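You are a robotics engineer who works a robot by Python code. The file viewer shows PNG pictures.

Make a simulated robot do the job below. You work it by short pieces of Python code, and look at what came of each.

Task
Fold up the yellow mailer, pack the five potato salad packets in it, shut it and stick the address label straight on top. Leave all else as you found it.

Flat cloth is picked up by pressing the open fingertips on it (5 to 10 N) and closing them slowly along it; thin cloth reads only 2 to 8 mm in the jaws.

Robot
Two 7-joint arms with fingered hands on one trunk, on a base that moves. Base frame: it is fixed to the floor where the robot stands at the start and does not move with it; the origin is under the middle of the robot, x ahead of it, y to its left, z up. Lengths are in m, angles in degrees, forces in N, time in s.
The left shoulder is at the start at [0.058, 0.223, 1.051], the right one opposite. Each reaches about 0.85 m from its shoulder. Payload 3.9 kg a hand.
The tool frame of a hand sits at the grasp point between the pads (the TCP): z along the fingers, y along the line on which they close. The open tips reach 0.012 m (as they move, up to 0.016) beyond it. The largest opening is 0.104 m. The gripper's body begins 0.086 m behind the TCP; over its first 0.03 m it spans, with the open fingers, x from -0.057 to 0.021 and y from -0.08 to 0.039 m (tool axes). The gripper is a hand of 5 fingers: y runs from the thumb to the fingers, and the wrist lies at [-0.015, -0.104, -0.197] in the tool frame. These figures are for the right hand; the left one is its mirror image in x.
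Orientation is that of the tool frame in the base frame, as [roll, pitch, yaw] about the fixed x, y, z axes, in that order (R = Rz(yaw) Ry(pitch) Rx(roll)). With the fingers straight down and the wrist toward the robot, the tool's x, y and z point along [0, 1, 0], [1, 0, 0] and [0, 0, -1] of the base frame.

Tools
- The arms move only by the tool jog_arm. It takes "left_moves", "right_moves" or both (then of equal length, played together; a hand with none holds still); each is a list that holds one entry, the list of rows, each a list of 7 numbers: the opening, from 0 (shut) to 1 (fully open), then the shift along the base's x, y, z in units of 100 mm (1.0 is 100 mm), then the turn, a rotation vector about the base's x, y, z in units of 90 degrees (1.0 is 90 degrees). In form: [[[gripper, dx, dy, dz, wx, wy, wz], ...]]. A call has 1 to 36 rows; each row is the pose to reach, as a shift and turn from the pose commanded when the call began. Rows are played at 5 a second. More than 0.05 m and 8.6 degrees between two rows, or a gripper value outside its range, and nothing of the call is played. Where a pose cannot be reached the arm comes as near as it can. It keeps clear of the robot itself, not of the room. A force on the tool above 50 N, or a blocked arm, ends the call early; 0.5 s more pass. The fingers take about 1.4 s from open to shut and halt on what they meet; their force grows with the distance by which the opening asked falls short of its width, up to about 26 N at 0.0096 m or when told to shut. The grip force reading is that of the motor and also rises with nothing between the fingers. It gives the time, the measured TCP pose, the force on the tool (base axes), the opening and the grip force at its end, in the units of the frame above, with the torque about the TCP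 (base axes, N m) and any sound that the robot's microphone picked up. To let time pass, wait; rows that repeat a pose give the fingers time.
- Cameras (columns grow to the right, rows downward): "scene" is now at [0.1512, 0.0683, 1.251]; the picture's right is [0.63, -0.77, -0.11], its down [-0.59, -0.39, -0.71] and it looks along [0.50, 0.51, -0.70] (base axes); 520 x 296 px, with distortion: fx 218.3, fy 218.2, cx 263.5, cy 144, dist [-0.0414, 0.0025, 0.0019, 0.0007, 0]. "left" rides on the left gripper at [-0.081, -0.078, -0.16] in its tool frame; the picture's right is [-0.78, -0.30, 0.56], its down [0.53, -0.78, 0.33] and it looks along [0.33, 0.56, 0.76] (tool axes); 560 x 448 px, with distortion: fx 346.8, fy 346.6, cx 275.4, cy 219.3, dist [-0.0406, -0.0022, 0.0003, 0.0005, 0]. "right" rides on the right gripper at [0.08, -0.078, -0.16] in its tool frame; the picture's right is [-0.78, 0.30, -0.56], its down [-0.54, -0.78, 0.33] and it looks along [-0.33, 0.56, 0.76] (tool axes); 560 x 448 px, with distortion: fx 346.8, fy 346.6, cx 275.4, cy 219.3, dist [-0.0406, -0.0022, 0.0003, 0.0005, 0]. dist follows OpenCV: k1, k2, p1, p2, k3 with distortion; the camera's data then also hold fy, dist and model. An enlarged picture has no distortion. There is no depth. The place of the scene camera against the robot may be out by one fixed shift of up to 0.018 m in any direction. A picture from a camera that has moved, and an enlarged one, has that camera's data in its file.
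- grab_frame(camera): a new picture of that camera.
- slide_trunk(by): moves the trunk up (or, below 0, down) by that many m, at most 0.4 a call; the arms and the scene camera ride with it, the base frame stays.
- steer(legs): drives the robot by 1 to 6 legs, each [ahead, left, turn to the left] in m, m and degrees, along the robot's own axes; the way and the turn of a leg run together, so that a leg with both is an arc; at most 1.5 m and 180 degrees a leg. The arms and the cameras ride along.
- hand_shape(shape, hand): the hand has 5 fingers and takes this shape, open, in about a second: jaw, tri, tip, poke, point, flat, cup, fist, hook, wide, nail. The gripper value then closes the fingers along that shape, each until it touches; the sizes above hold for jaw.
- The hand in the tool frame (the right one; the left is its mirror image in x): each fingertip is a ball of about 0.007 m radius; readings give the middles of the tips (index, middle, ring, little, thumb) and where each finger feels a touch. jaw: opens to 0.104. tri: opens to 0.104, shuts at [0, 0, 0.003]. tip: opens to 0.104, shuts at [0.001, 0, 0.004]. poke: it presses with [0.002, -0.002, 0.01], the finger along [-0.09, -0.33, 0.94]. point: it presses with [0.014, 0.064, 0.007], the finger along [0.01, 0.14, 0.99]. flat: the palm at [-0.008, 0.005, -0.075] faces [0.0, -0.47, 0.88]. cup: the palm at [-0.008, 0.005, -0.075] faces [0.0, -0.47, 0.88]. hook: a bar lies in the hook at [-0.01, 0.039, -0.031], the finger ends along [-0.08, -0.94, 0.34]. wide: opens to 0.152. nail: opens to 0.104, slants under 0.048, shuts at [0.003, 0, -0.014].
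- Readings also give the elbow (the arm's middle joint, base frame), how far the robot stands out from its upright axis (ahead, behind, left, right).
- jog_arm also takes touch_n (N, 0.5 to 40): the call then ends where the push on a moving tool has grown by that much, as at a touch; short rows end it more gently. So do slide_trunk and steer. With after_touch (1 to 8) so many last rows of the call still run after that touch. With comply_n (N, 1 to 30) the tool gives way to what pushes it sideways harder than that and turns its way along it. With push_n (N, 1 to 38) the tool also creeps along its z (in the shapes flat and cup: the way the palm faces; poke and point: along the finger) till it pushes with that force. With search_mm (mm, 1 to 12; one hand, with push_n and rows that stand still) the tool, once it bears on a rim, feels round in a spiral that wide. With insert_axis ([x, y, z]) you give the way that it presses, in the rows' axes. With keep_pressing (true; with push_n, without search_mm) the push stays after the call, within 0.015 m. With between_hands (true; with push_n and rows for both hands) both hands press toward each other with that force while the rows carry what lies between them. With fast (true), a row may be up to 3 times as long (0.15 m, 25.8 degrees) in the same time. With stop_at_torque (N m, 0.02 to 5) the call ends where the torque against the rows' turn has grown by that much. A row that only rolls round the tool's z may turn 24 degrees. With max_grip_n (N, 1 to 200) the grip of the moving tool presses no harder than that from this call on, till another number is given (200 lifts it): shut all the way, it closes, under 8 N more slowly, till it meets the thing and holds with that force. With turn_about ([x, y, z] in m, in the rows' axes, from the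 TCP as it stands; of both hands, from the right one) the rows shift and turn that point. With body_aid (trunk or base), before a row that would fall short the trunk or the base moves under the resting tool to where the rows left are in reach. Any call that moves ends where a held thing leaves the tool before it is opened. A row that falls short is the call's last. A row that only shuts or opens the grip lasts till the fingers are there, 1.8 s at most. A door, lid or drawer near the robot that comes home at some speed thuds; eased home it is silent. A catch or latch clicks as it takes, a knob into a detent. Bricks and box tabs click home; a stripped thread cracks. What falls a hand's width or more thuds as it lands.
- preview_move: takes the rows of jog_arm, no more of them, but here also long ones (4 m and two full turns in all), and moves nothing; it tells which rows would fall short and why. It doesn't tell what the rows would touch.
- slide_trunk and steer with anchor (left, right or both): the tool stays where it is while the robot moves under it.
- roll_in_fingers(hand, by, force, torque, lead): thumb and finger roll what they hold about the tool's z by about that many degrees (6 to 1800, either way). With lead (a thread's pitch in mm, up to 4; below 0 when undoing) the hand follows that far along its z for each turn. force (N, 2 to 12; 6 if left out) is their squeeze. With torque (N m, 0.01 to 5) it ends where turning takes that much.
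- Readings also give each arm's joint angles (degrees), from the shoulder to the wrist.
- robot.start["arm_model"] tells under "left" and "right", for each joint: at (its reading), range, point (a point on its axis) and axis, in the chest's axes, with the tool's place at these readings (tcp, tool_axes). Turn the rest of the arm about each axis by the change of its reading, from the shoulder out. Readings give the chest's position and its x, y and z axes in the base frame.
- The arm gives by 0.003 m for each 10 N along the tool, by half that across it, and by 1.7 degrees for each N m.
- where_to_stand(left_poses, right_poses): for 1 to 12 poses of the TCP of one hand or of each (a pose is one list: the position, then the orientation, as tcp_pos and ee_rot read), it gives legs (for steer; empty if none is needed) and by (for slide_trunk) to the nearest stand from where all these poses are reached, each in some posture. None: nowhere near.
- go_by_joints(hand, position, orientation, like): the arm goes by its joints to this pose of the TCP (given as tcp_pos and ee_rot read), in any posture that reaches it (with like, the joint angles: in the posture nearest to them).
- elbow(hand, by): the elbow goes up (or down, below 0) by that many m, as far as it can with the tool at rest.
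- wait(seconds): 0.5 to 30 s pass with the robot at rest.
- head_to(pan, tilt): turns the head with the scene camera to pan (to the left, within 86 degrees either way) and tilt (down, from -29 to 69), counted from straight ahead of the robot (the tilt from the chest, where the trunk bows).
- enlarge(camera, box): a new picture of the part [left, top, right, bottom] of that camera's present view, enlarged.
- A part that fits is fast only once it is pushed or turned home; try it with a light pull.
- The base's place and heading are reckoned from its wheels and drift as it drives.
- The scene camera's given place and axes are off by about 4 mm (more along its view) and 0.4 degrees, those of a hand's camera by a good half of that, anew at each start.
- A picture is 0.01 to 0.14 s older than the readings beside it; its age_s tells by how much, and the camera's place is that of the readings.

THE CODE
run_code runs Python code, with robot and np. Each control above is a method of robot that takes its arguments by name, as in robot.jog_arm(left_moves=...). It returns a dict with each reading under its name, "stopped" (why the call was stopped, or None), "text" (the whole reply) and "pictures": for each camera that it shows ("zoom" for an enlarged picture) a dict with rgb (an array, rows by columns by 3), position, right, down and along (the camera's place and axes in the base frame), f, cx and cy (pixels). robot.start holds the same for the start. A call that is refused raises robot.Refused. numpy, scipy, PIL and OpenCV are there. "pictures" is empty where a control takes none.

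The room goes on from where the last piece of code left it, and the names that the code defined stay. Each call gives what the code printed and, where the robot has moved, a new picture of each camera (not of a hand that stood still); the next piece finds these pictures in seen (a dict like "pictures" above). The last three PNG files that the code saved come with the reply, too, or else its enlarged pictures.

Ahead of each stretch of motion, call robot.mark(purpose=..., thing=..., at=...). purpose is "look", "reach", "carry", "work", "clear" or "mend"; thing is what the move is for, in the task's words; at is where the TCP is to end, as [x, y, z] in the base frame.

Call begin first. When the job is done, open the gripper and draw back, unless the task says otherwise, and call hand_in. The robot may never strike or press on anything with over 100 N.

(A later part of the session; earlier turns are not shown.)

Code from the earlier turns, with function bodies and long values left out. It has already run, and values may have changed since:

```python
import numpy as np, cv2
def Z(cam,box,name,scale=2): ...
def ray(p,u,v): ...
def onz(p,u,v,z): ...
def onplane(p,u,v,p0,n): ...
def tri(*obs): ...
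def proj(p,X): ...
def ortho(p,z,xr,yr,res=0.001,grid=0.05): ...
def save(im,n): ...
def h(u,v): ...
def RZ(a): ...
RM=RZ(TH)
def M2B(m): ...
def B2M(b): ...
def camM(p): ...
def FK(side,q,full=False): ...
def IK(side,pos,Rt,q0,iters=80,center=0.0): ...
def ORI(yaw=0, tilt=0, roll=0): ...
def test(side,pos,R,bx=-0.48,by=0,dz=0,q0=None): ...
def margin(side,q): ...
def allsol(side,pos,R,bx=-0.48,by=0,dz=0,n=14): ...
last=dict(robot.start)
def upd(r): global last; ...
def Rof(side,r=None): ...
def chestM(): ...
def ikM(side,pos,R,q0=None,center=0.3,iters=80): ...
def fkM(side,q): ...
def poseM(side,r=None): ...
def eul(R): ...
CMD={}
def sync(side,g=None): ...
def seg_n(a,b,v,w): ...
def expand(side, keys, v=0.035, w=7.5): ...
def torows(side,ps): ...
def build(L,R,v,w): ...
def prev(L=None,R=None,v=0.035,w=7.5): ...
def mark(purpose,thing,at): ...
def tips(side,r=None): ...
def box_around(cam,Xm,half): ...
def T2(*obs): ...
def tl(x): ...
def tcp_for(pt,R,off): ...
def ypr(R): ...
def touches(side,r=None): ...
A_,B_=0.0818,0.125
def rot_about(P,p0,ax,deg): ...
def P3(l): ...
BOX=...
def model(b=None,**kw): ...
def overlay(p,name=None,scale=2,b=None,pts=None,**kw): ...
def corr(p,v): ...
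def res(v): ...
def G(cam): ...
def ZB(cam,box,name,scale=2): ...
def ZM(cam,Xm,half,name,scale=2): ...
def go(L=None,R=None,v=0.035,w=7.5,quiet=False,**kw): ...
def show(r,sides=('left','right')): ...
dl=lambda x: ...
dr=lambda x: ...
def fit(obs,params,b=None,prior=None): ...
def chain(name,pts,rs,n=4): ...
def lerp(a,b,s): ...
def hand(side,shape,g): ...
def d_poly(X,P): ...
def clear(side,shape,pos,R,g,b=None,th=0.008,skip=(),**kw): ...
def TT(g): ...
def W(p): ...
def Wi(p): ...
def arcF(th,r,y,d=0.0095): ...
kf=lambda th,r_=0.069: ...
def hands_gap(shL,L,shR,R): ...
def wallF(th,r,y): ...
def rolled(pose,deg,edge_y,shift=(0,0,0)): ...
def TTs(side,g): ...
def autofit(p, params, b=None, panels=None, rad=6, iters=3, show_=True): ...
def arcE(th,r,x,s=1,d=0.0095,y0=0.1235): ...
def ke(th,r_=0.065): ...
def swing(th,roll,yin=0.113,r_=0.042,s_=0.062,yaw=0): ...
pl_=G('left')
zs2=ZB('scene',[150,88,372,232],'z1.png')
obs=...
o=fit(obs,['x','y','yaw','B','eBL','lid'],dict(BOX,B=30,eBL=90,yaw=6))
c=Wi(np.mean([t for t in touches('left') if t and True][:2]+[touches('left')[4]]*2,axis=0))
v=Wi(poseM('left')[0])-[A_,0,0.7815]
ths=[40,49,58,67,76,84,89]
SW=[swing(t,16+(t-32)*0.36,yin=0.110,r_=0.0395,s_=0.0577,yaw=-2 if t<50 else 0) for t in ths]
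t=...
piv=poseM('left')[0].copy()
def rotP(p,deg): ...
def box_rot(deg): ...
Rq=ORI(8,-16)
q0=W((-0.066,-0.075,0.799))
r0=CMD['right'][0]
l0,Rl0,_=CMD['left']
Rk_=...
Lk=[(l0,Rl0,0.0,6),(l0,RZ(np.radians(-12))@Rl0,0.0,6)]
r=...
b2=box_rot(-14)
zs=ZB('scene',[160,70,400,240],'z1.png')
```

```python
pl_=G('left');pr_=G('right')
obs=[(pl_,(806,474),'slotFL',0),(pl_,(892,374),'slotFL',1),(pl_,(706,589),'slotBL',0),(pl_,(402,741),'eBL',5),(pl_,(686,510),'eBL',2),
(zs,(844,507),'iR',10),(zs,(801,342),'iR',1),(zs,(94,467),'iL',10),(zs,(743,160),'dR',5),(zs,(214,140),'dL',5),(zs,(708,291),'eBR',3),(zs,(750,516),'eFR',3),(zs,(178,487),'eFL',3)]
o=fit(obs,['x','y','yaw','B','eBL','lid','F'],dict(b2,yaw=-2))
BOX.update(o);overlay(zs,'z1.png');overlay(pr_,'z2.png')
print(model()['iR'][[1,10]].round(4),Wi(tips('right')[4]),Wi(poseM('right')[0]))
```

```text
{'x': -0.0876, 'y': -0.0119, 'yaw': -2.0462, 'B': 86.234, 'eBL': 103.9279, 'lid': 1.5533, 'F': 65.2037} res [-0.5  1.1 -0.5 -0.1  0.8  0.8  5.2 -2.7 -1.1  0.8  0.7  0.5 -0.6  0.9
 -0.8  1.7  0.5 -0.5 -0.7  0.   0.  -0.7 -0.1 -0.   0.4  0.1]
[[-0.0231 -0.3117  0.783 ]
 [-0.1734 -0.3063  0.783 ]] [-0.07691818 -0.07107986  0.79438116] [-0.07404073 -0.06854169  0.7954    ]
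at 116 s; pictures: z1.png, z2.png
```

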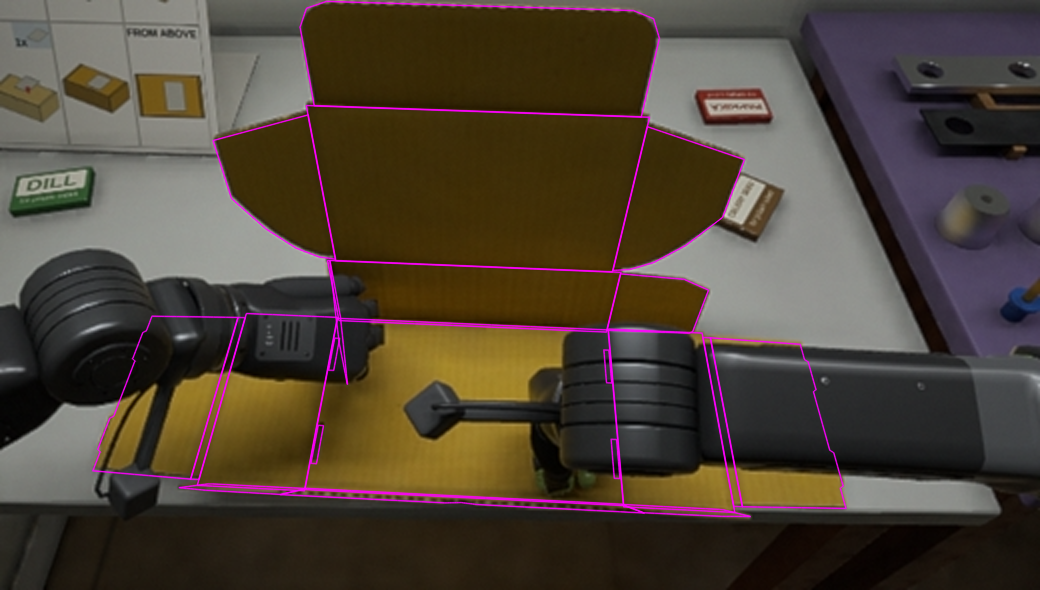

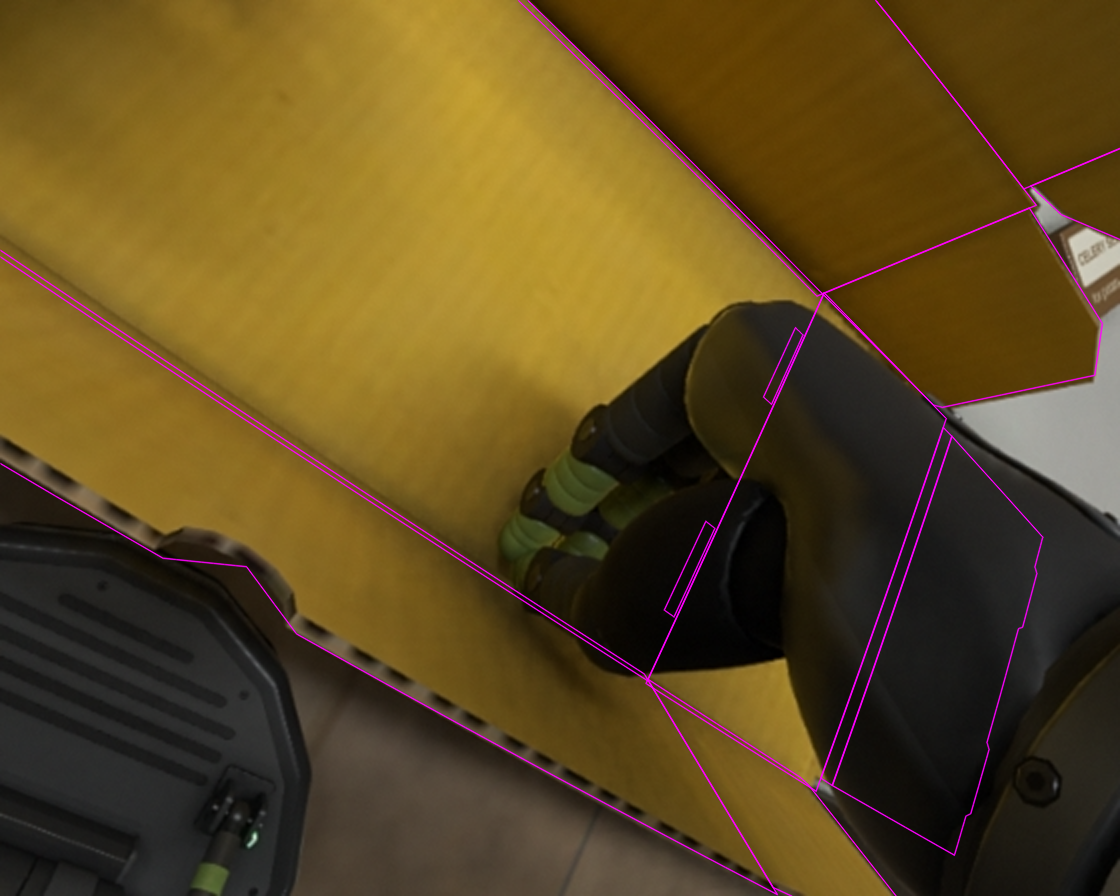

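```python
BOX.update(F=67)
sync('right');r0=CMD['right'][0]
mark('work','turn the yellow mailer so its right side panel overhangs',r0+[-0.015,0,0.004])
r=go(R=[(r0+[0.002,0,0.009],None,0.0,1),(r0+[-0.013,0,0.009],None,0.0,3)])
zs=ZB('scene',[160,70,400,240],'z1.png')
o=autofit(zs,['x','y','yaw'],b=dict(BOX,yaw=-5,x=-0.093),panels=['iL','iR'],rad=12,iters=4)
overlay(zs,'z1.png',**o)
```

```text
off right [-0.0038  0.0023 -0.0055] 0.8
t 117.1 stopped None
right M [-0.1809 -0.0755  0.7989] [1.0, -16.6, 0.0] F [ 4.1 -0.5  3.9] open 0.0 grip 8.0 q [61, 35, -87, 127, 39, -93, 88]
   index [-0.177  -0.0697  0.7929] thumb [-0.1818 -0.0764  0.7984]
   touch left [[-0.0585, 0.0951, 0.8193], [-0.0466, 0.0973, 0.8291], [-0.0341, 0.0993, 0.8424], None, [-0.0537, 0.0991, 0.824]]
{'x': -0.0957, 'y': -0.0081, 'yaw': -7.1231} 14 0.09
at 117 s; pictures: scene, right, z1.png
```

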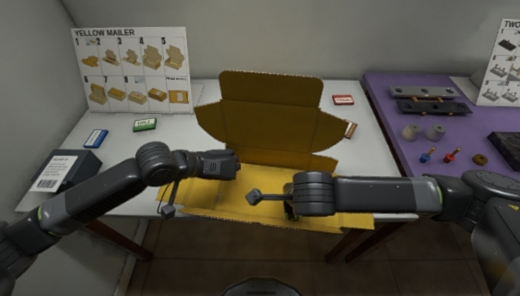

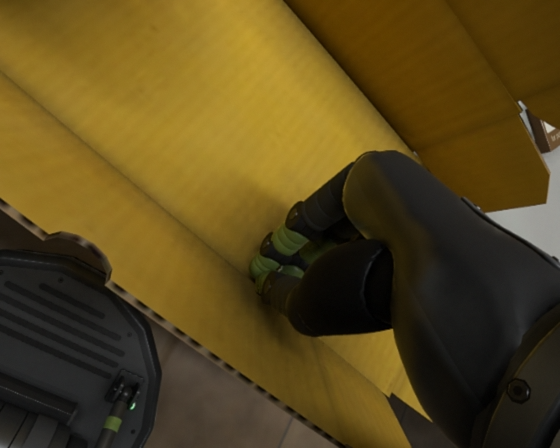

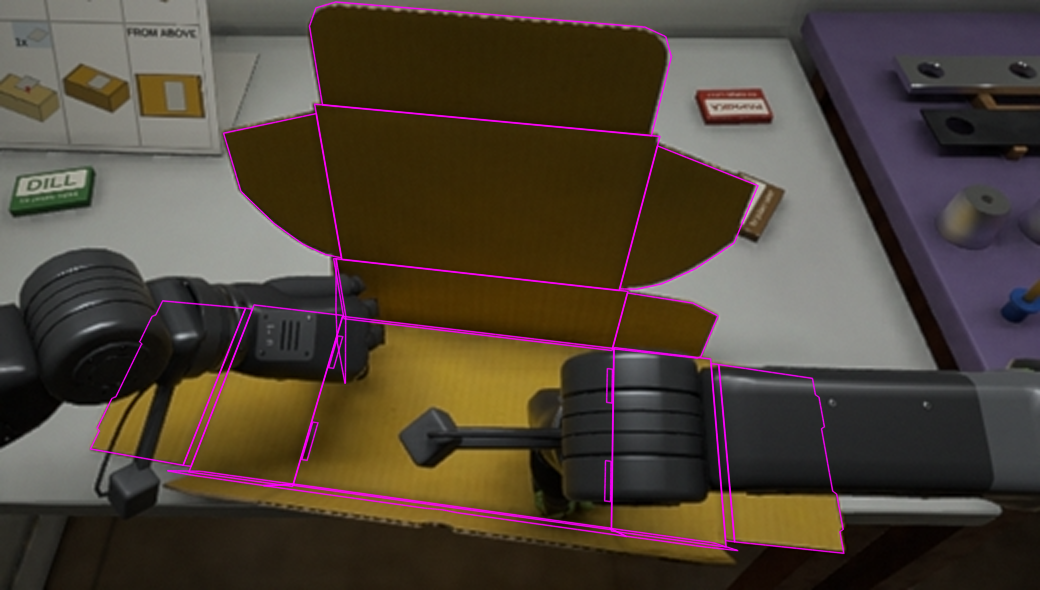

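```python
BOX.update(o)
def contact_tcp(side,shape,gg,R,pt,nrm,panel,b,off=(0,0,0)):
    # slide the hand along the panel's outer normal until it just touches the outer face
    N,P,r=hand(side,shape,gg);Q=model(b)[panel]-0*nrm
    lo,hi=-0.004,0.06;base=np.array(pt)-R@np.array(off,float)
    for d in np.arange(0.05,-0.02,-0.0005):
        X=P@R.T+base+nrm*d;dd=d_poly(X,Q+nrm*0.003)-r
        if dd.min()<=0: return base+nrm*d,N[dd.argmin()]
def ear_frame(b,name):
    Q=model(b)[name];u=Q[5]-Q[0];u/=np.linalg.norm(u);s=Q[2]-Q[0];s-=u*(s@u);s/=np.linalg.norm(s)
    n=np.cross(u,s);b2=dict(b);b2[name]+=1;n*=-np.sign((model(b2)[name][2]-Q[2])@n)
    return Q[0],u,s,n
def ear_key(side,name,e,R,s_=0.060,r_=0.036,b=None,shape='jaw',gg=0.0):
    b=dict(b or BOX);b[name]=e;o_,u,s,n=ear_frame(b,name)
    sg=1 if side=='right' else -1
    p,who=contact_tcp(side,shape,gg,R,o_+u*r_+s*s_,n,name,b,(sg*0.004,0,0.003))
    return (p,R,gg,1),who,b
bb=dict(BOX,B=92)
es=[0,14,28,42,56,70,84,98,110,121,130];EK=[]
for e in es:
    s=e/130;R_=ORI(BOX['yaw']+12,-10+28*s,38-8*s)
    k,who,b_=ear_key('right','eBR',e,R_,b=bb);EK.append(k)
    print(e,who,Wi(k[0]).round(3),clear('right','jaw',*k[:3],b=b_,th=0.012),hands_gap('jaw',CMD['left'],'jaw',k),ikM('right',k[0],k[1])[0].round())
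def chk(side,shape,K,b=None,th=0.008,skip=(),**kw):
    for i,(p,R,gg) in enumerate(expand(side,K)):
        c=clear(side,shape,p,R,gg,b=b,th=th,skip=skip,**kw)
        if c:print(side,i,c)
sync('right');r0=CMD['right'][0];R1=EK[0][1]
AP=[(r0+[0.018,-0.012,0.016],None,0.0,1),(W((-0.02,-0.2,0.835)),ORI(3,-12,22),0.0,4),(W((0.05,-0.262,0.835)),R1,0.0,3),(W((0.10,-0.245,0.828)),R1,0.0,2),(EK[0][0]+RZ(np.radians(BOX['yaw']))@[0.010,-0.012,0],R1,0.0,2)]
chk('right','jaw',AP,b=bb);prev(R=AP+EK)
```

```text
0 th1 [ 0.101 -0.188  0.821] {'eBR': ('th1', 2)} ('r2', 'ixtip', 255) [ 54.  60. -70.  94.  97. -37.  22.]
14 th0 [ 0.082 -0.19   0.82 ] {'eBR': ('th0', 2)} ('m2', 'ixtip', 253) [ 55.  64. -74. 101.  90. -31.  30.]
28 thtip [ 0.065 -0.187  0.82 ] {'eBR': ('thtip', 2), 'sR': ('rtip', 12), 'tR': ('rtip', 12)} ('m2', 'ixtip', 246) [ 55.  67. -77. 107.  78. -26.  41.]
42 thtip [ 0.049 -0.18   0.819] {'eBR': ('thtip', 2), 'sR': ('rtip', 12)} ('m2', 'ixtip', 237) [ 52.  69. -77. 113.  61. -24.  57.]
56 thtip [ 0.036 -0.169  0.819] {'eBR': ('thtip', 2)} ('ix2', 'ixtip', 225) [ 48.  69. -75. 117.  43. -25.  73.]
70 ixtip [ 0.028 -0.157  0.819] {'eBR': ('ixtip', 2)} ('ix2', 'ixtip', 212) [ 43.  68. -72. 121.  28. -28.  85.]
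84 ixtip [ 0.022 -0.145  0.818] {'eBR': ('ixtip', 2)} ('ix2', 'ixtip', 199) [ 40.  66. -70. 124.  17. -33.  92.]
98 ixtip [ 0.02  -0.132  0.818] {'eBR': ('ixtip', 2)} ('ix2', 'ixtip', 186) [ 37.  63. -69. 125.   8. -37.  97.]
110 ixtip [ 0.02  -0.12   0.818] {'eBR': ('ixtip', 2)} ('ix2', 'ixtip', 175) [ 35.  61. -69. 126.   2. -41. 100.]
121 ixtip [ 0.022 -0.109  0.819] {'eBR': ('ixtip', 2)} ('ix2', 'ixtip', 165) [ 34.  58. -69. 126.  -3. -44. 102.]
130 ixtip [ 0.025 -0.101  0.819] {'eBR': ('ixtip', 2)} ('ix2', 'ixtip', 157) [ 34.  56. -69. 126.  -6. -47. 103.]
23 rows: every row is in reach
right fingertips at the last pose, as now bent (base frame): [[0.605, 0.095, 0.818], [0.611, 0.081, 0.809], [0.618, 0.067, 0.804], [0.626, 0.05, 0.807], [0.602, 0.085, 0.815]]
at 117 s; pictures: scene
```

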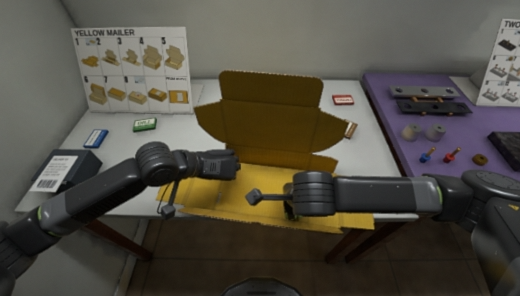

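```python
mark('reach','right back ear of the yellow mailer',AP[-1][0])
r=go(R=AP)
sync('left');l0=CMD['left'][0];print(np.array(last['left_contact_force'])@RM)
mark('work','hold the yellow mailer down by its left back ear',l0+[-0.003,0,-0.008])
r=go(L=[(l0+[-0.003,0,-0.006],None,0.0,2),(l0+[-0.003,0,-0.016],None,0.0,4)],touch_n=14)
zs=ZB('scene',[160,70,400,240],'z1.png')
o=autofit(zs,['x','y','yaw'],panels=['iL','iR'],rad=6,iters=3)
overlay(zs,'z1.png',b=dict(bb,**o));overlay(G('left'),'z2.png',b=dict(bb,**o));overlay(G('right'),'z3.png',b=dict(bb,**o))
```

```text
t 120.3 stopped None
right M [-0.0105 -0.2217  0.8195] [4.9, -9.9, 38.0] F [0.3 0.4 0.4] open 0.0 grip 7.9 q [60, 61, -77, 91, 104, -35, 16]
   index [-0.0065 -0.2135  0.8187] thumb [-0.0114 -0.2221  0.8184]
   touch left [[-0.0593, 0.0957, 0.8184], [-0.0483, 0.0965, 0.8283], [-0.0339, 0.0991, 0.8424], None, [-0.0543, 0.1001, 0.824]]
[-2.33105631  0.21488711  7.3       ]
t 122.2 stopped stopped in row 6 (left hand): the force on the tool changed by as much as was asked; the commanded pose now lies on the row's line, as far along as the tool got
left M [-0.0579  0.0925  0.8197] [-95.0, 0.1, 36.6] F [-0.6  1.6  3.8] open 0.0003 grip 26.2 q [39, 46, -57, 116, 55, -45, -51]
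   index [-0.0609  0.0903  0.8143] thumb [-0.0567  0.1031  0.8191]
   touch left [[-0.0603, 0.0937, 0.8134], [-0.0472, 0.0968, 0.8244], [-0.0369, 0.0975, 0.8356], None, [-0.0558, 0.0972, 0.8188]]
{'x': -0.0947, 'y': -0.008, 'yaw': -6.9993} 37 0.04
at 122 s; pictures: scene, right, left, z1.png, z2.png, z3.png
```

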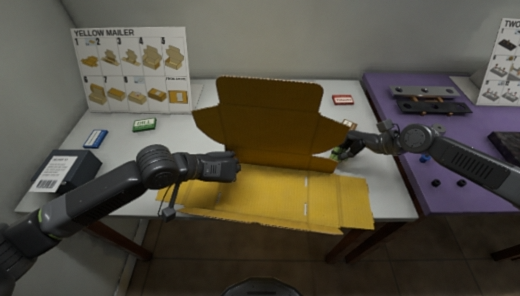

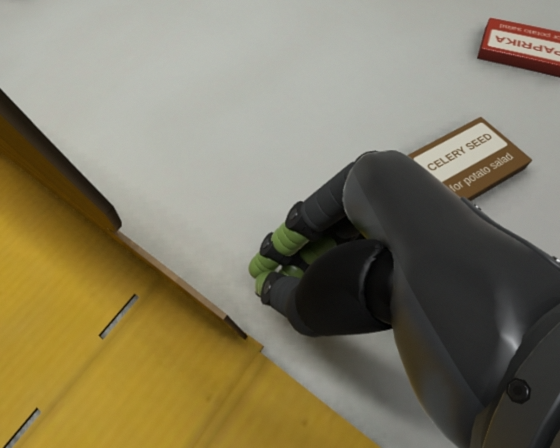

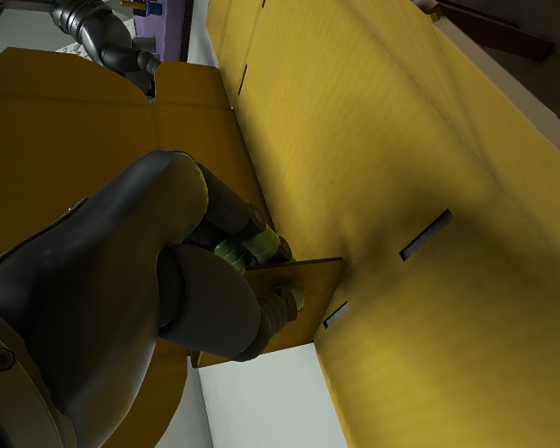

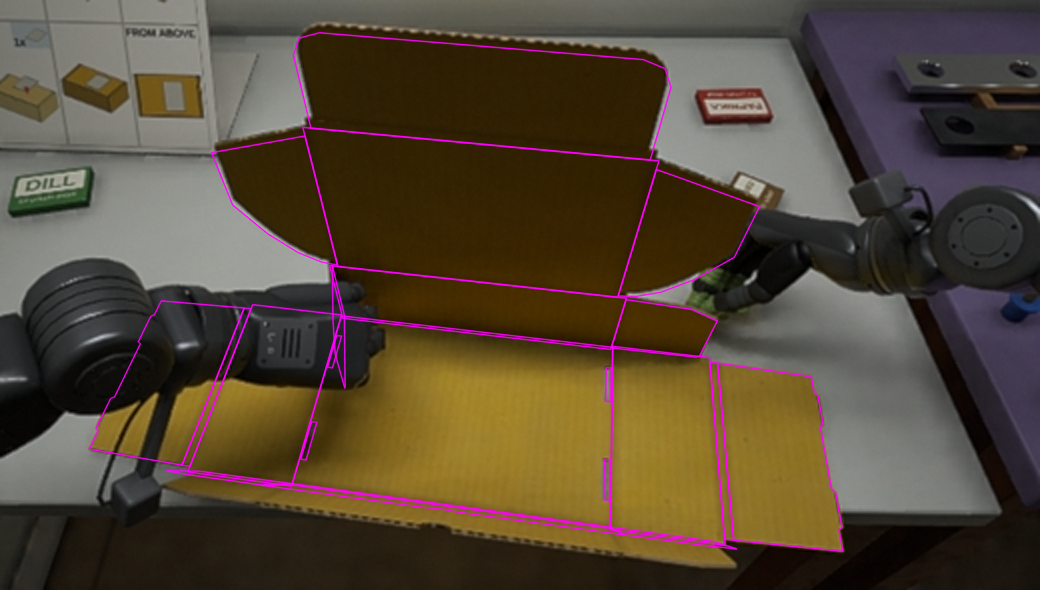

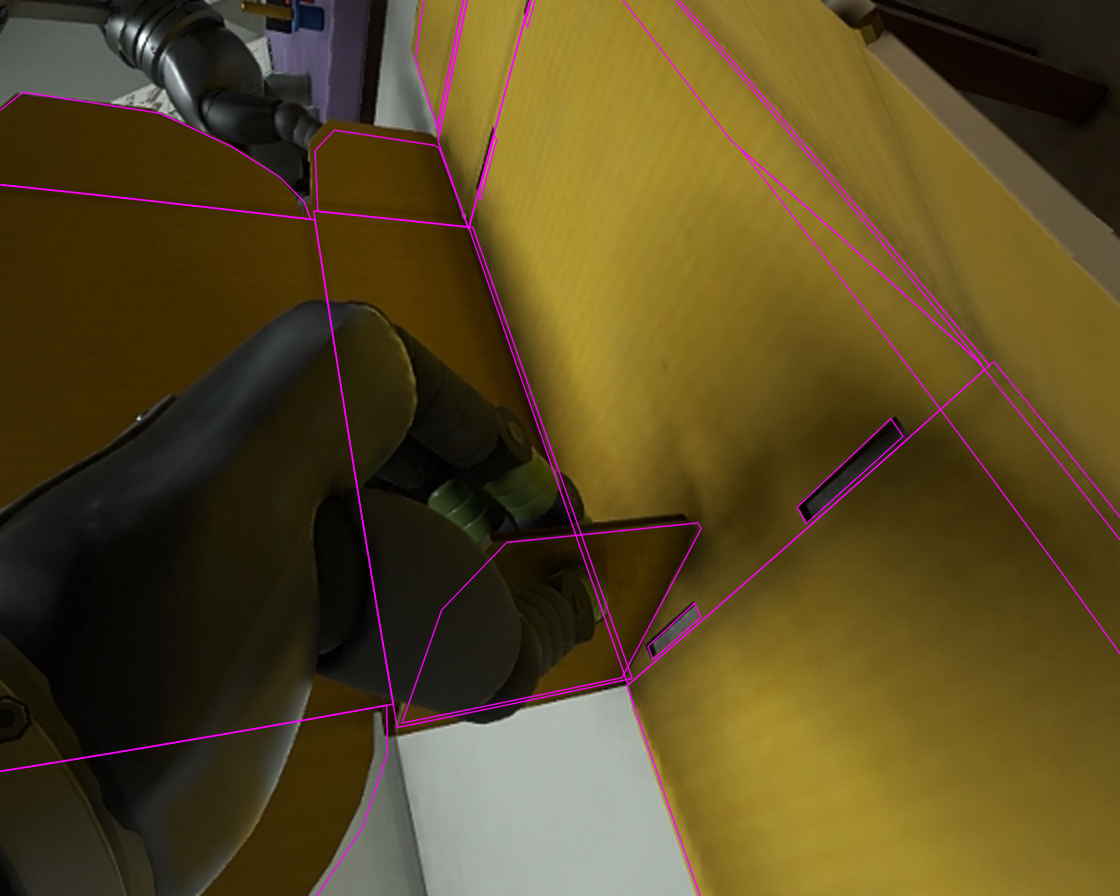

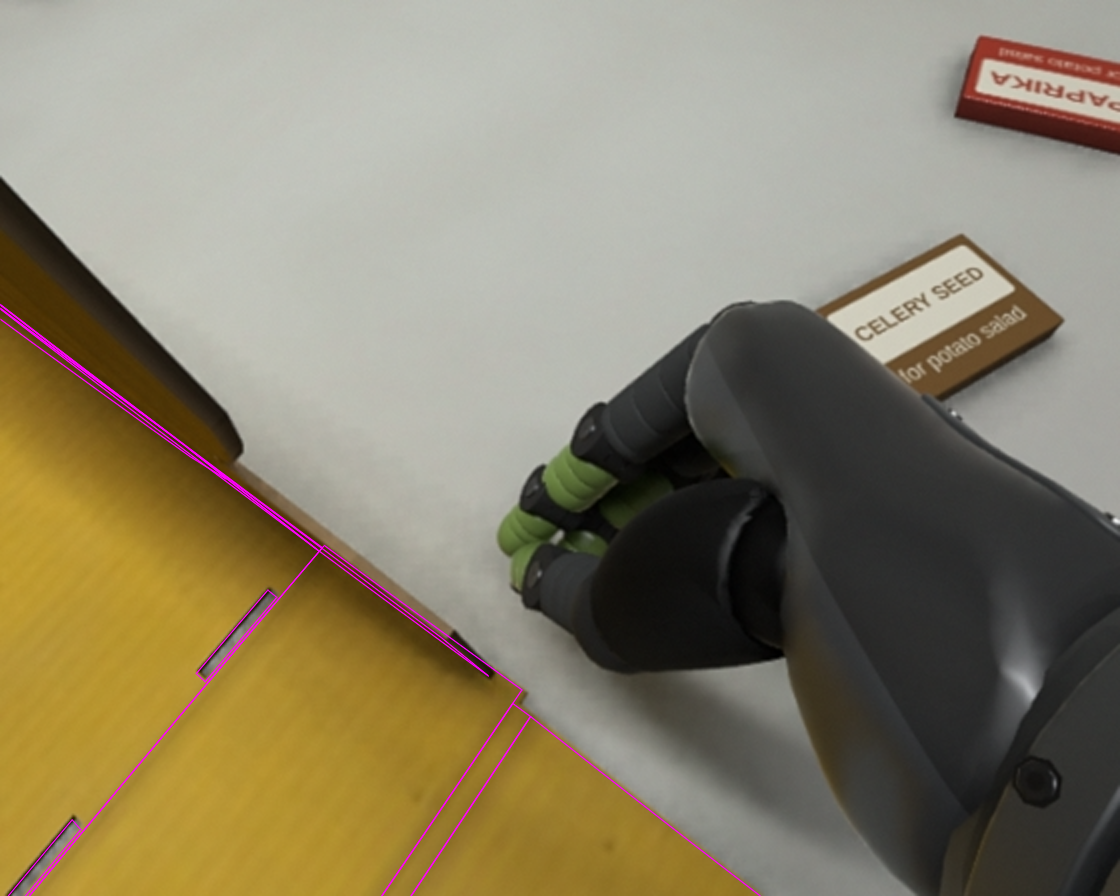

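```python
BOX.update(o);BOX.update(F=56,B=90)
l0=CMD['left'][0]
r=go(L=[(l0+[0,0,-0.005],None,0.0,2)])
mark('work','fold in the right back ear of the yellow mailer',EK[-1][0])
r=go(R=EK[:6]);print(np.array(r['left_contact_force'])@RM)
zs=ZB('scene',[160,70,400,240],'z1.png')
o=autofit(zs,['x','y','yaw'],panels=['iL','iR'],rad=10,iters=4)
overlay(zs,'z1.png',b=dict(BOX,**o),eBR=70);overlay(G('right'),'z3.png',b=dict(BOX,**o),eBR=70)
```

```text
off left [-0.0004  0.0013  0.004 ] 0.1
t 122.8 stopped None
left M [-0.0582  0.0938  0.8187] [-94.9, 0.2, 36.5] F [-2.   1.2 10.2] open 0.0003 grip 26.4 q [38, 46, -57, 116, 55, -45, -51]
   index [-0.0613  0.0915  0.8133] thumb [-0.0571  0.1044  0.8181]
   touch left [[-0.0602, 0.0951, 0.8129], [-0.0483, 0.0985, 0.8242], [-0.0364, 0.0993, 0.8345], None, [-0.0561, 0.0987, 0.8179]]
  off right [-0.0034 -0.0002 -0.0007] 0.3
t 124.5 stopped None
right M [-0.0909 -0.1675  0.8179] [5.0, 5.4, 33.6] F [ 0.8 -2.  -0.2] open 0.0 grip 7.8 q [40, 68, -70, 122, 28, -29, 84]
   index [-0.0857 -0.16    0.8177] thumb [-0.0931 -0.1673  0.8159]
   touch left [[-0.0618, 0.0948, 0.8122], [-0.0479, 0.0984, 0.8238], [-0.0379, 0.0992, 0.8347], None, [-0.0568, 0.0993, 0.8175]]
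[-1.08021441  0.28833458 10.        ]
{'x': -0.0954, 'y': -0.0072, 'yaw': -7.4413} 18 0.06
at 125 s; pictures: scene, right, z1.png, z3.png
```

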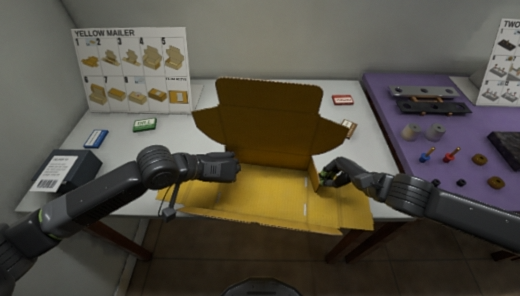

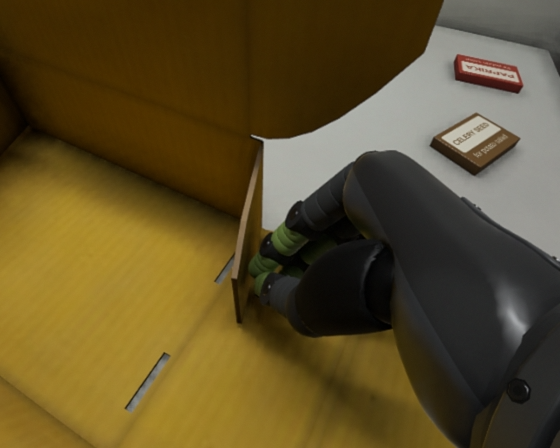

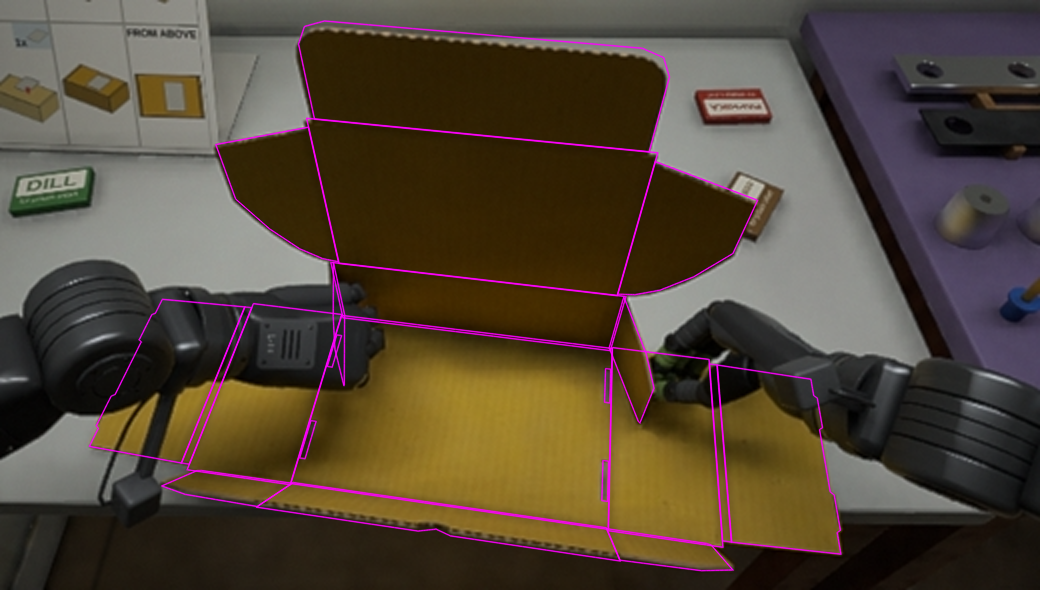

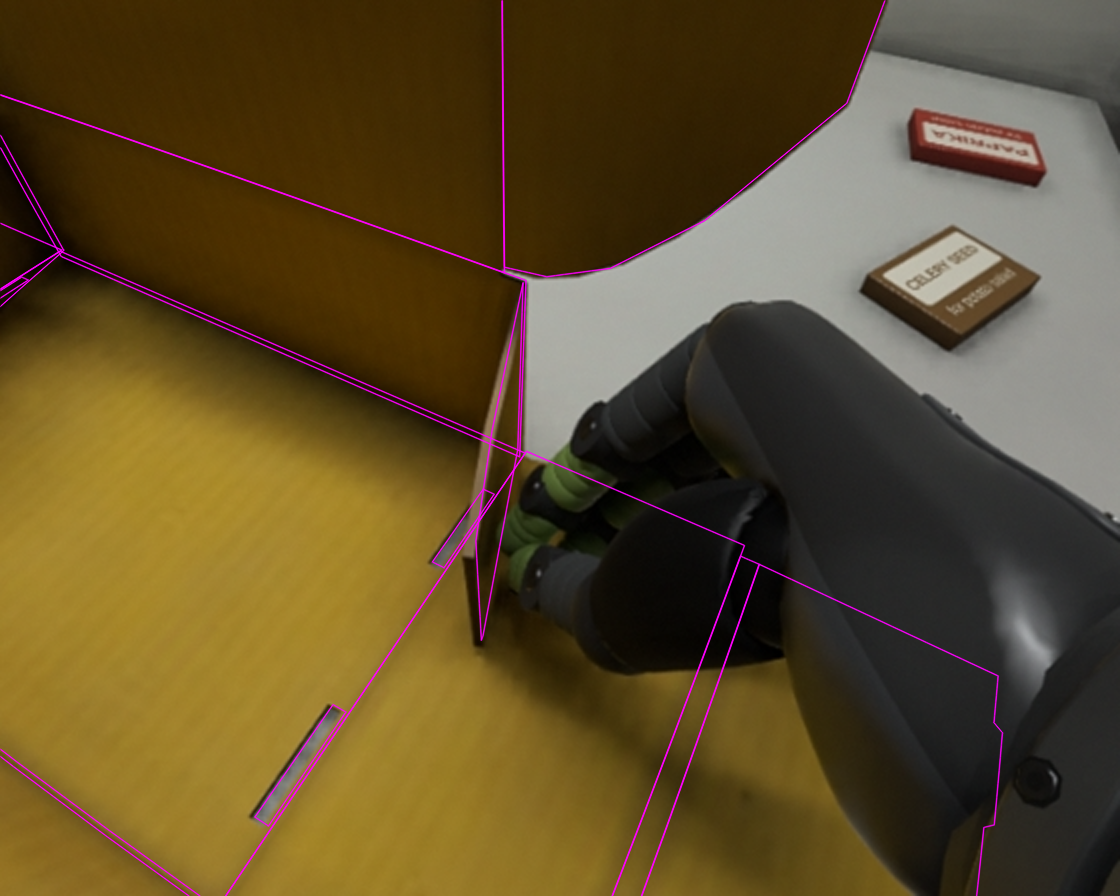

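```python
BOX.update(o);bb=dict(BOX,B=91)
es=[84,98,110,122,133,143,152,160];EK=[]
for e in es:
    s=e/130;R_=ORI(BOX['yaw']+12,min(-10+28*s,24),38-8*s)
    k,who,b_=ear_key('right','eBR',e,R_,b=bb,s_=0.062);EK.append(k)
    print(e,who,Wi(k[0]).round(3),clear('right','jaw',*k[:3],b=b_,th=0.012),hands_gap('jaw',CMD['left'],'jaw',k))
r=prev(R=EK)
if 'every row' in r['text']:
    r=go(R=EK[:4])
    r=go(R=EK[4:],touch_n=3.5);print(np.array(r['left_contact_force'])@RM,Wi(poseM('right')[0]))
overlay(G('left'),'z2.png',eBR=160);overlay(G('right'),'z3.png',eBR=160)
```

```text
84 ixtip [ 0.021 -0.145  0.819] {'eBR': ('ixtip', 2)} ('ix2', 'ixtip', 196)
98 ixtip [ 0.019 -0.131  0.819] {'eBR': ('ixtip', 2)} ('ix2', 'ixtip', 182)
110 ixtip [ 0.019 -0.119  0.82 ] {'eBR': ('ixtip', 2)} ('ix2', 'ixtip', 171)
122 ixtip [ 0.022 -0.107  0.82 ] {'eBR': ('ixtip', 2)} ('ix2', 'ixtip', 159)
133 ixtip [ 0.026 -0.097  0.82 ] {'eBR': ('ixtip', 2)} ('m2', 'ixtip', 150)
143 ix1 [ 0.031 -0.089  0.82 ] {'eBR': ('ix1', 2)} ('m2', 'ixtip', 142)
152 ix1 [ 0.037 -0.082  0.82 ] {'back': ('r2', 10), 'eBR': ('ix1', 2)} ('m2', 'ixtip', 137)
160 ix1 [ 0.042 -0.077  0.82 ] {'back': ('r2', 6), 'lid': ('m2', 10), 'eBR': ('ix1', 2), 'dR': ('r2', 11)} ('m2', 'ixtip', 133)
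8 rows: every row is in reach
right fingertips at the last pose, as now bent (base frame): [[0.613, 0.124, 0.821], [0.618, 0.11, 0.812], [0.624, 0.096, 0.807], [0.631, 0.077, 0.81], [0.608, 0.115, 0.816]]
  off right [ 0.0001 -0.0001 -0.003 ] 0.2
t 126.4 stopped None
right M [-0.0878 -0.1163  0.8166] [4.6, 16.3, 30.3] F [-1.1 -0.2  0.3] open 0.0 grip 7.3 q [29, 56, -63, 126, -2, -45, 98]
   index [-0.0823 -0.1094  0.8178] thumb [-0.0895 -0.1159  0.8142]
   touch left [[-0.0614, 0.0944, 0.8114], [-0.0491, 0.0969, 0.8222], [-0.0388, 0.1003, 0.8352], None, [-0.0567, 0.0998, 0.8162]]
  off right [0.0007 0.0024 0.0012] 0.4
t 128.5 stopped None
right M [-0.0632 -0.0863  0.8212] [4.4, 24.3, 28.2] F [-1.1 -0.2 -0.8] open 0.0 grip 8.2 q [27, 46, -62, 123, -14, -52, 98]
   index [-0.0573 -0.0798  0.8229] thumb [-0.0646 -0.0859  0.8186]
   touch left [[-0.062, 0.0937, 0.8133], [-0.0491, 0.0977, 0.8236], [-0.0375, 0.1006, 0.8369], None, [-0.0546, 0.1002, 0.8182]]
   touch right [None, [-0.0341, -0.1128, 0.8525], None, None, None]
[ 1.32076035  0.92498221 10.2       ] [ 0.0422236  -0.07426551  0.8212    ]
at 129 s; pictures: scene, right, z2.png, z3.png
```

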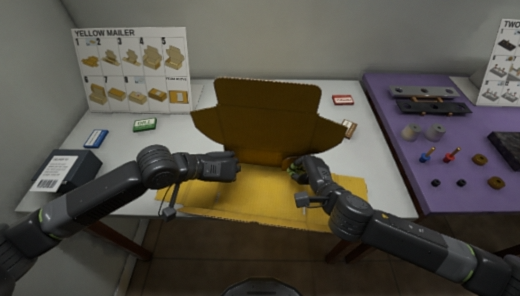

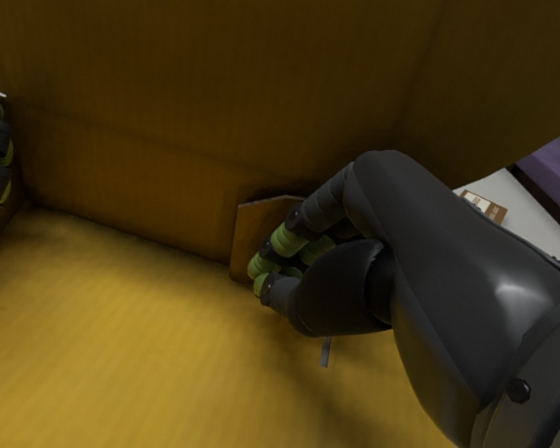

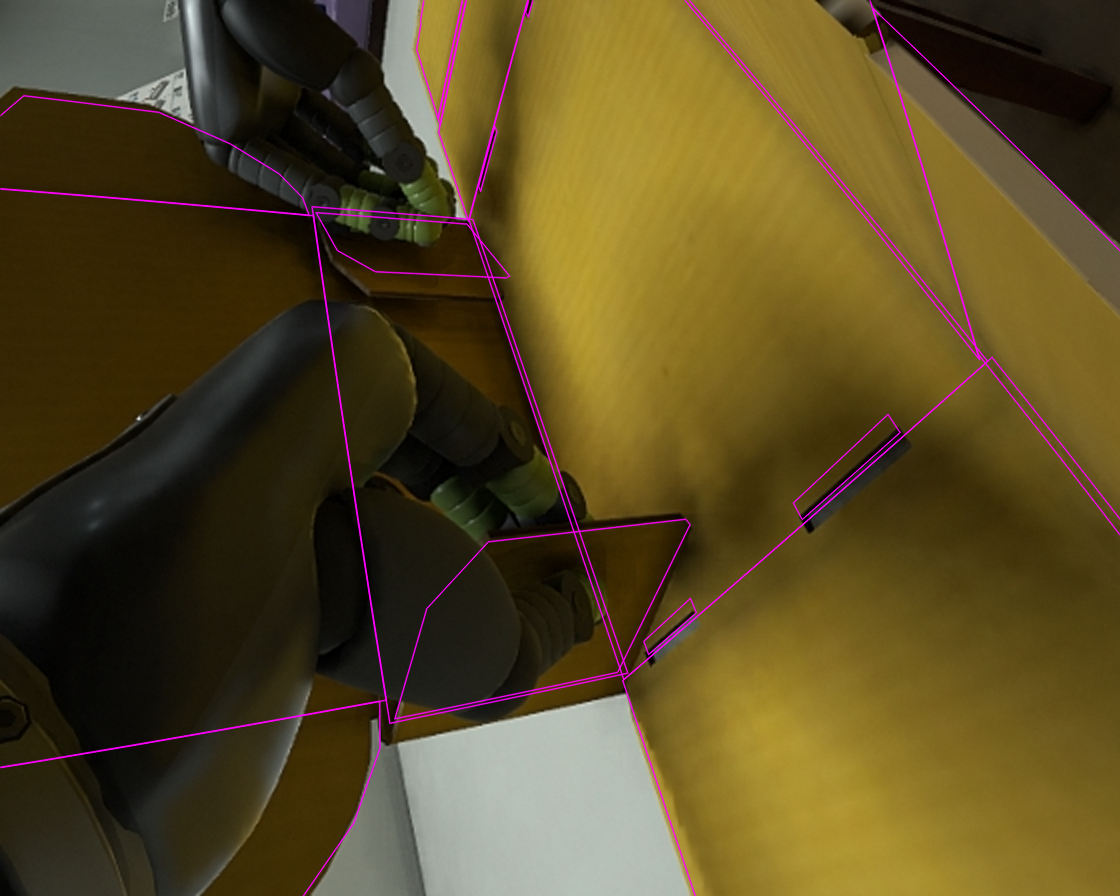

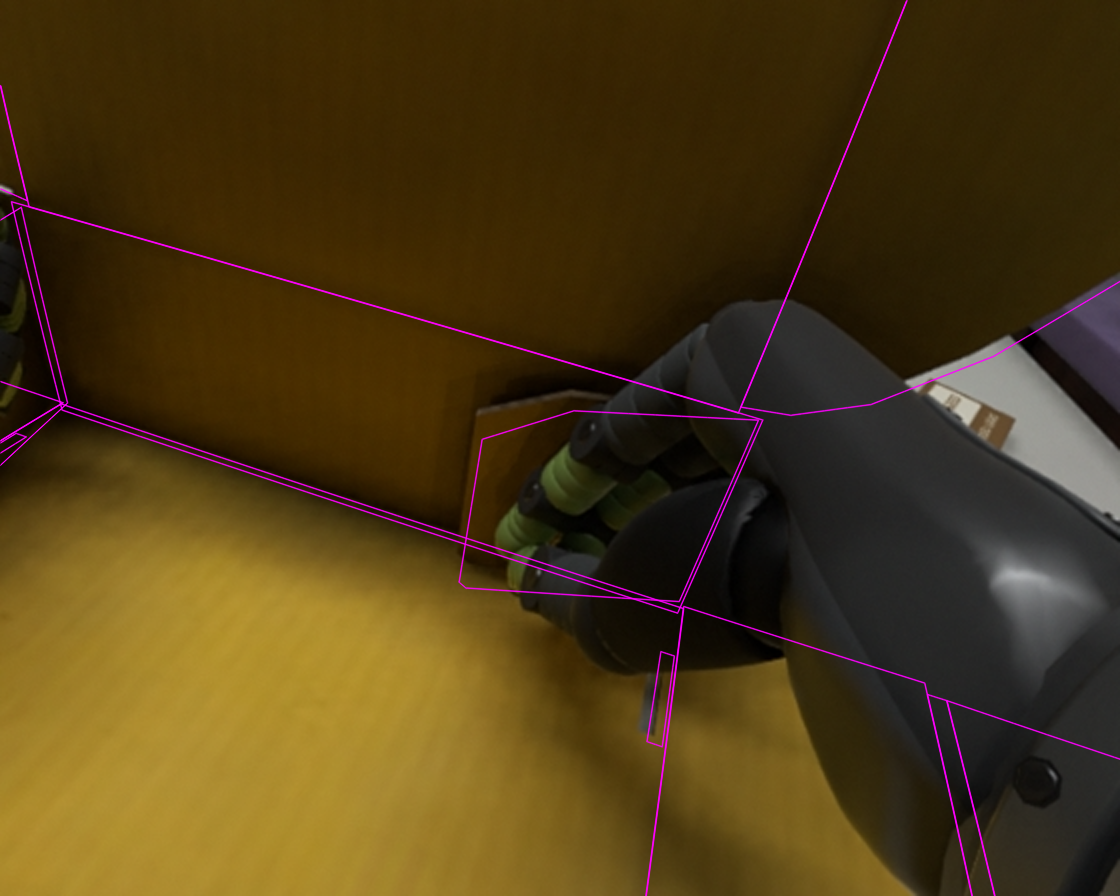

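```python
_hand0=hand
def hand(side,shape,g):
    if shape!='jaw': return _hand0(side,shape,g)
    S=[];w=0.052*g+0.0068
    MC=[(-0.008,0.028,-0.080),(0.011,0.029,-0.083),(0.029,0.026,-0.086),(0.046,0.020,-0.090)]
    S+=chain('th',[(0,-w-0.002*(1-g),.0025),(0,-w-(.012-.018*g),-.018-.002*g),(-.003,-.031-.016*g,-.048),(-.003,-.040,-.092)],[.0075,.0085,.011,.018])
    for k,(x,z) in enumerate([(-.006,.003),(.011,.004),(.028,0),(.043,-.014-.005*g)]):
        S+=chain(['ix','m','r','l'][k],[(x,w-0.003*(1-g),z),(x,w+.009-.012*g,z-.015-.002*g),(x,.031+.016*g,z-.036-.004*g),MC[k]],[.007,.0075,.0085,.010])
    for x in(-0.006,0.016,0.040): S+=chain('palm',[(x,.018,-.090),(x*0.7+.005,-.045,-.128)],[.017,.024],4)
    S+=chain('wrist',[(.015,-.055,-.133),(.015,-.104,-.197)],[.034,.048],3)
    S+=chain('cam',[(-.081,-.080,-.163),(-.03,-.095,-.18)],[.026,.010],3)
    m=np.array([1 if side=='left' else -1,1,1])
    return [n for n,p,r in S],np.array([p*m for n,p,r in S]),np.array([r for n,p,r in S])
def ear_key(side,name,e,R,s_=0.060,r_=0.036,b=None,shape='jaw',gg=0.0,off=None):
    b=dict(b or BOX);b[name]=e;o_,u,s,n=ear_frame(b,name)
    sg=1 if side=='right' else -1
    p,who=contact_tcp(side,shape,gg,R,o_+u*r_+s*s_,n,name,b,(sg*0.004,0,0.003) if off is None else off)
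    return (p,R,gg,1),who,b
BOX.update(yaw=-6.6,y=-0.006,x=-0.0945,eBR=85)
FK_=[]
for e,F in[(0,57),(8,64),(22,67),(38,68),(54,68),(70,68),(86,67),(102,66),(116,65),(128,64)]:
    R_=ORI(BOX['yaw']+45+e*0.15,32)
    k,who,b_=ear_key('right','eFR',e,R_,b=dict(BOX,F=F),r_=0.038,s_=0.060,gg=0.9,off=(0,-0.054,0.002));FK_.append(k)
    print(e,who,Wi(k[0]).round(3),clear('right','jaw',*k[:3],b=b_,th=0.012),hands_gap('jaw',CMD['left'],'jaw',k),ikM('right',k[0],k[1])[0].round())
sync('right')
k0=FK_[0]
AP=[EK[3],(EK[0][0]+RZ(np.radians(BOX['yaw']))@[-0.005,-0.03,0.005],EK[0][1],0.0,2),(W((-0.02,-0.235,0.85)),ORI(22,22,14),0.3,3),(k0[0]+[0.01,-0.055,0.02],k0[1],0.9,3),(k0[0]+[-0.018,-0.03,0.002],k0[1],0.9,2),(k0[0]+[-0.012,-0.002,-0.004],k0[1],0.9,2)]
AP[0]=AP[0][:3]+(2,)
chk('right','jaw',AP,th=0.01);prev(R=AP+FK_)
```

```text
0 th1 [-0.088 -0.152  0.836] {'eFR': ('th1', 1)} ('ixbase', 'ixtip', 173) [ 11.  75. -63. 139. -44. -29.  91.]
8 th1 [-0.074 -0.153  0.846] {'eFR': ('th1', 2)} ('ixbase', 'ixtip', 171) [ 14.  76. -62. 139. -38. -26.  89.]
22 th1 [-0.057 -0.15   0.854] {'eFR': ('th1', 2)} ('ixbase', 'ixtip', 166) [ 20.  76. -62. 137. -30. -21.  84.]
38 thtip [-0.041 -0.142  0.861] {'eFR': ('thtip', 2)} ('mbase', 'ixtip', 156) [ 27.  75. -65. 135. -20. -18.  77.]
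54 thtip [-0.03  -0.13   0.866] {'eFR': ('thtip', 2)} ('mbase', 'ixtip', 144) [ 35.  73. -70. 133. -11. -16.  70.]
70 thtip [-0.022 -0.116  0.87 ] {'eFR': ('thtip', 2)} ('mbase', 'ixtip', 129) [ 43.  71. -75. 131.  -4. -15.  64.]
86 thtip [-0.019 -0.099  0.872] {'eFR': ('thtip', 2)} ('mbase', 'ixtip', 112) [ 48.  68. -80. 130.   1. -15.  60.]
102 thtip [-0.021 -0.081  0.874] {'eFR': ('thtip', 2)} ('mbase', 'ixtip', 93) [ 52.  65. -83. 129.   5. -16.  57.]
116 thtip [-0.026 -0.066  0.873] {'eFR': ('thtip', 2)} ('mbase', 'ixtip', 77) [ 54.  63. -85. 129.   6. -16.  55.]
128 thtip [-0.033 -0.053  0.872] {'eFR': ('thtip', 2)} ('mbase', 'ixtip', 64) [ 56.  61. -87. 129.   7. -16.  54.]
right 0 {'eBR': ('m2', -9)}
right 1 {'eBR': ('m1', -9)}
right 2 {'eBR': ('ixtip', 0)}
24 rows: every row is in reach
right fingertips at the last pose, as now bent (base frame): [[0.528, 0.121, 0.871], [0.544, 0.117, 0.87], [0.561, 0.114, 0.874], [0.575, 0.107, 0.885], [0.534, 0.113, 0.869]]
at 129 s; pictures: scene
```

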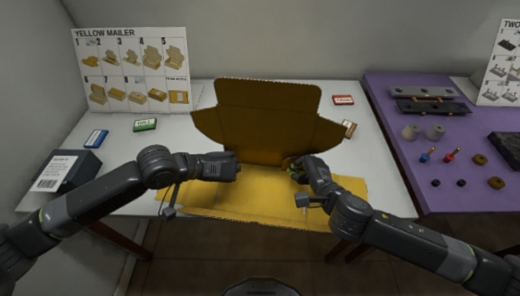

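```python
mark('reach','right front ear of the yellow mailer',AP[-1][0])
r=go(R=AP,max_grip_n=200)
zs=ZB('scene',[160,70,400,240],'z1.png')
o=autofit(zs,['x','y','yaw'],panels=['iL','iR','eBR'],rad=6,iters=4)
overlay(zs,'z1.png',b=dict(BOX,**o));overlay(G('left'),'z2.png',b=dict(BOX,**o));overlay(G('right'),'z3.png',b=dict(BOX,**o))
```

```text
t 132.5 stopped None
right M [-0.2113 -0.1503  0.832 ] [38.7, 31.8, 0.2] F [-0.4  0.5  0.8] open 0.0957 grip 0.2 q [12, 77, -67, 140, -49, -30, 96]
   index [-0.1771 -0.1151  0.8568] thumb [-0.2458 -0.1775  0.8016]
   touch left [[-0.0618, 0.0954, 0.8132], [-0.0493, 0.0981, 0.8233], [-0.039, 0.1006, 0.8359], None, [-0.056, 0.0993, 0.8186]]
{'x': -0.094, 'y': -0.0042, 'yaw': -6.9674} 43 0.14
at 133 s; pictures: scene, right, z1.png, z2.png, z3.png
```

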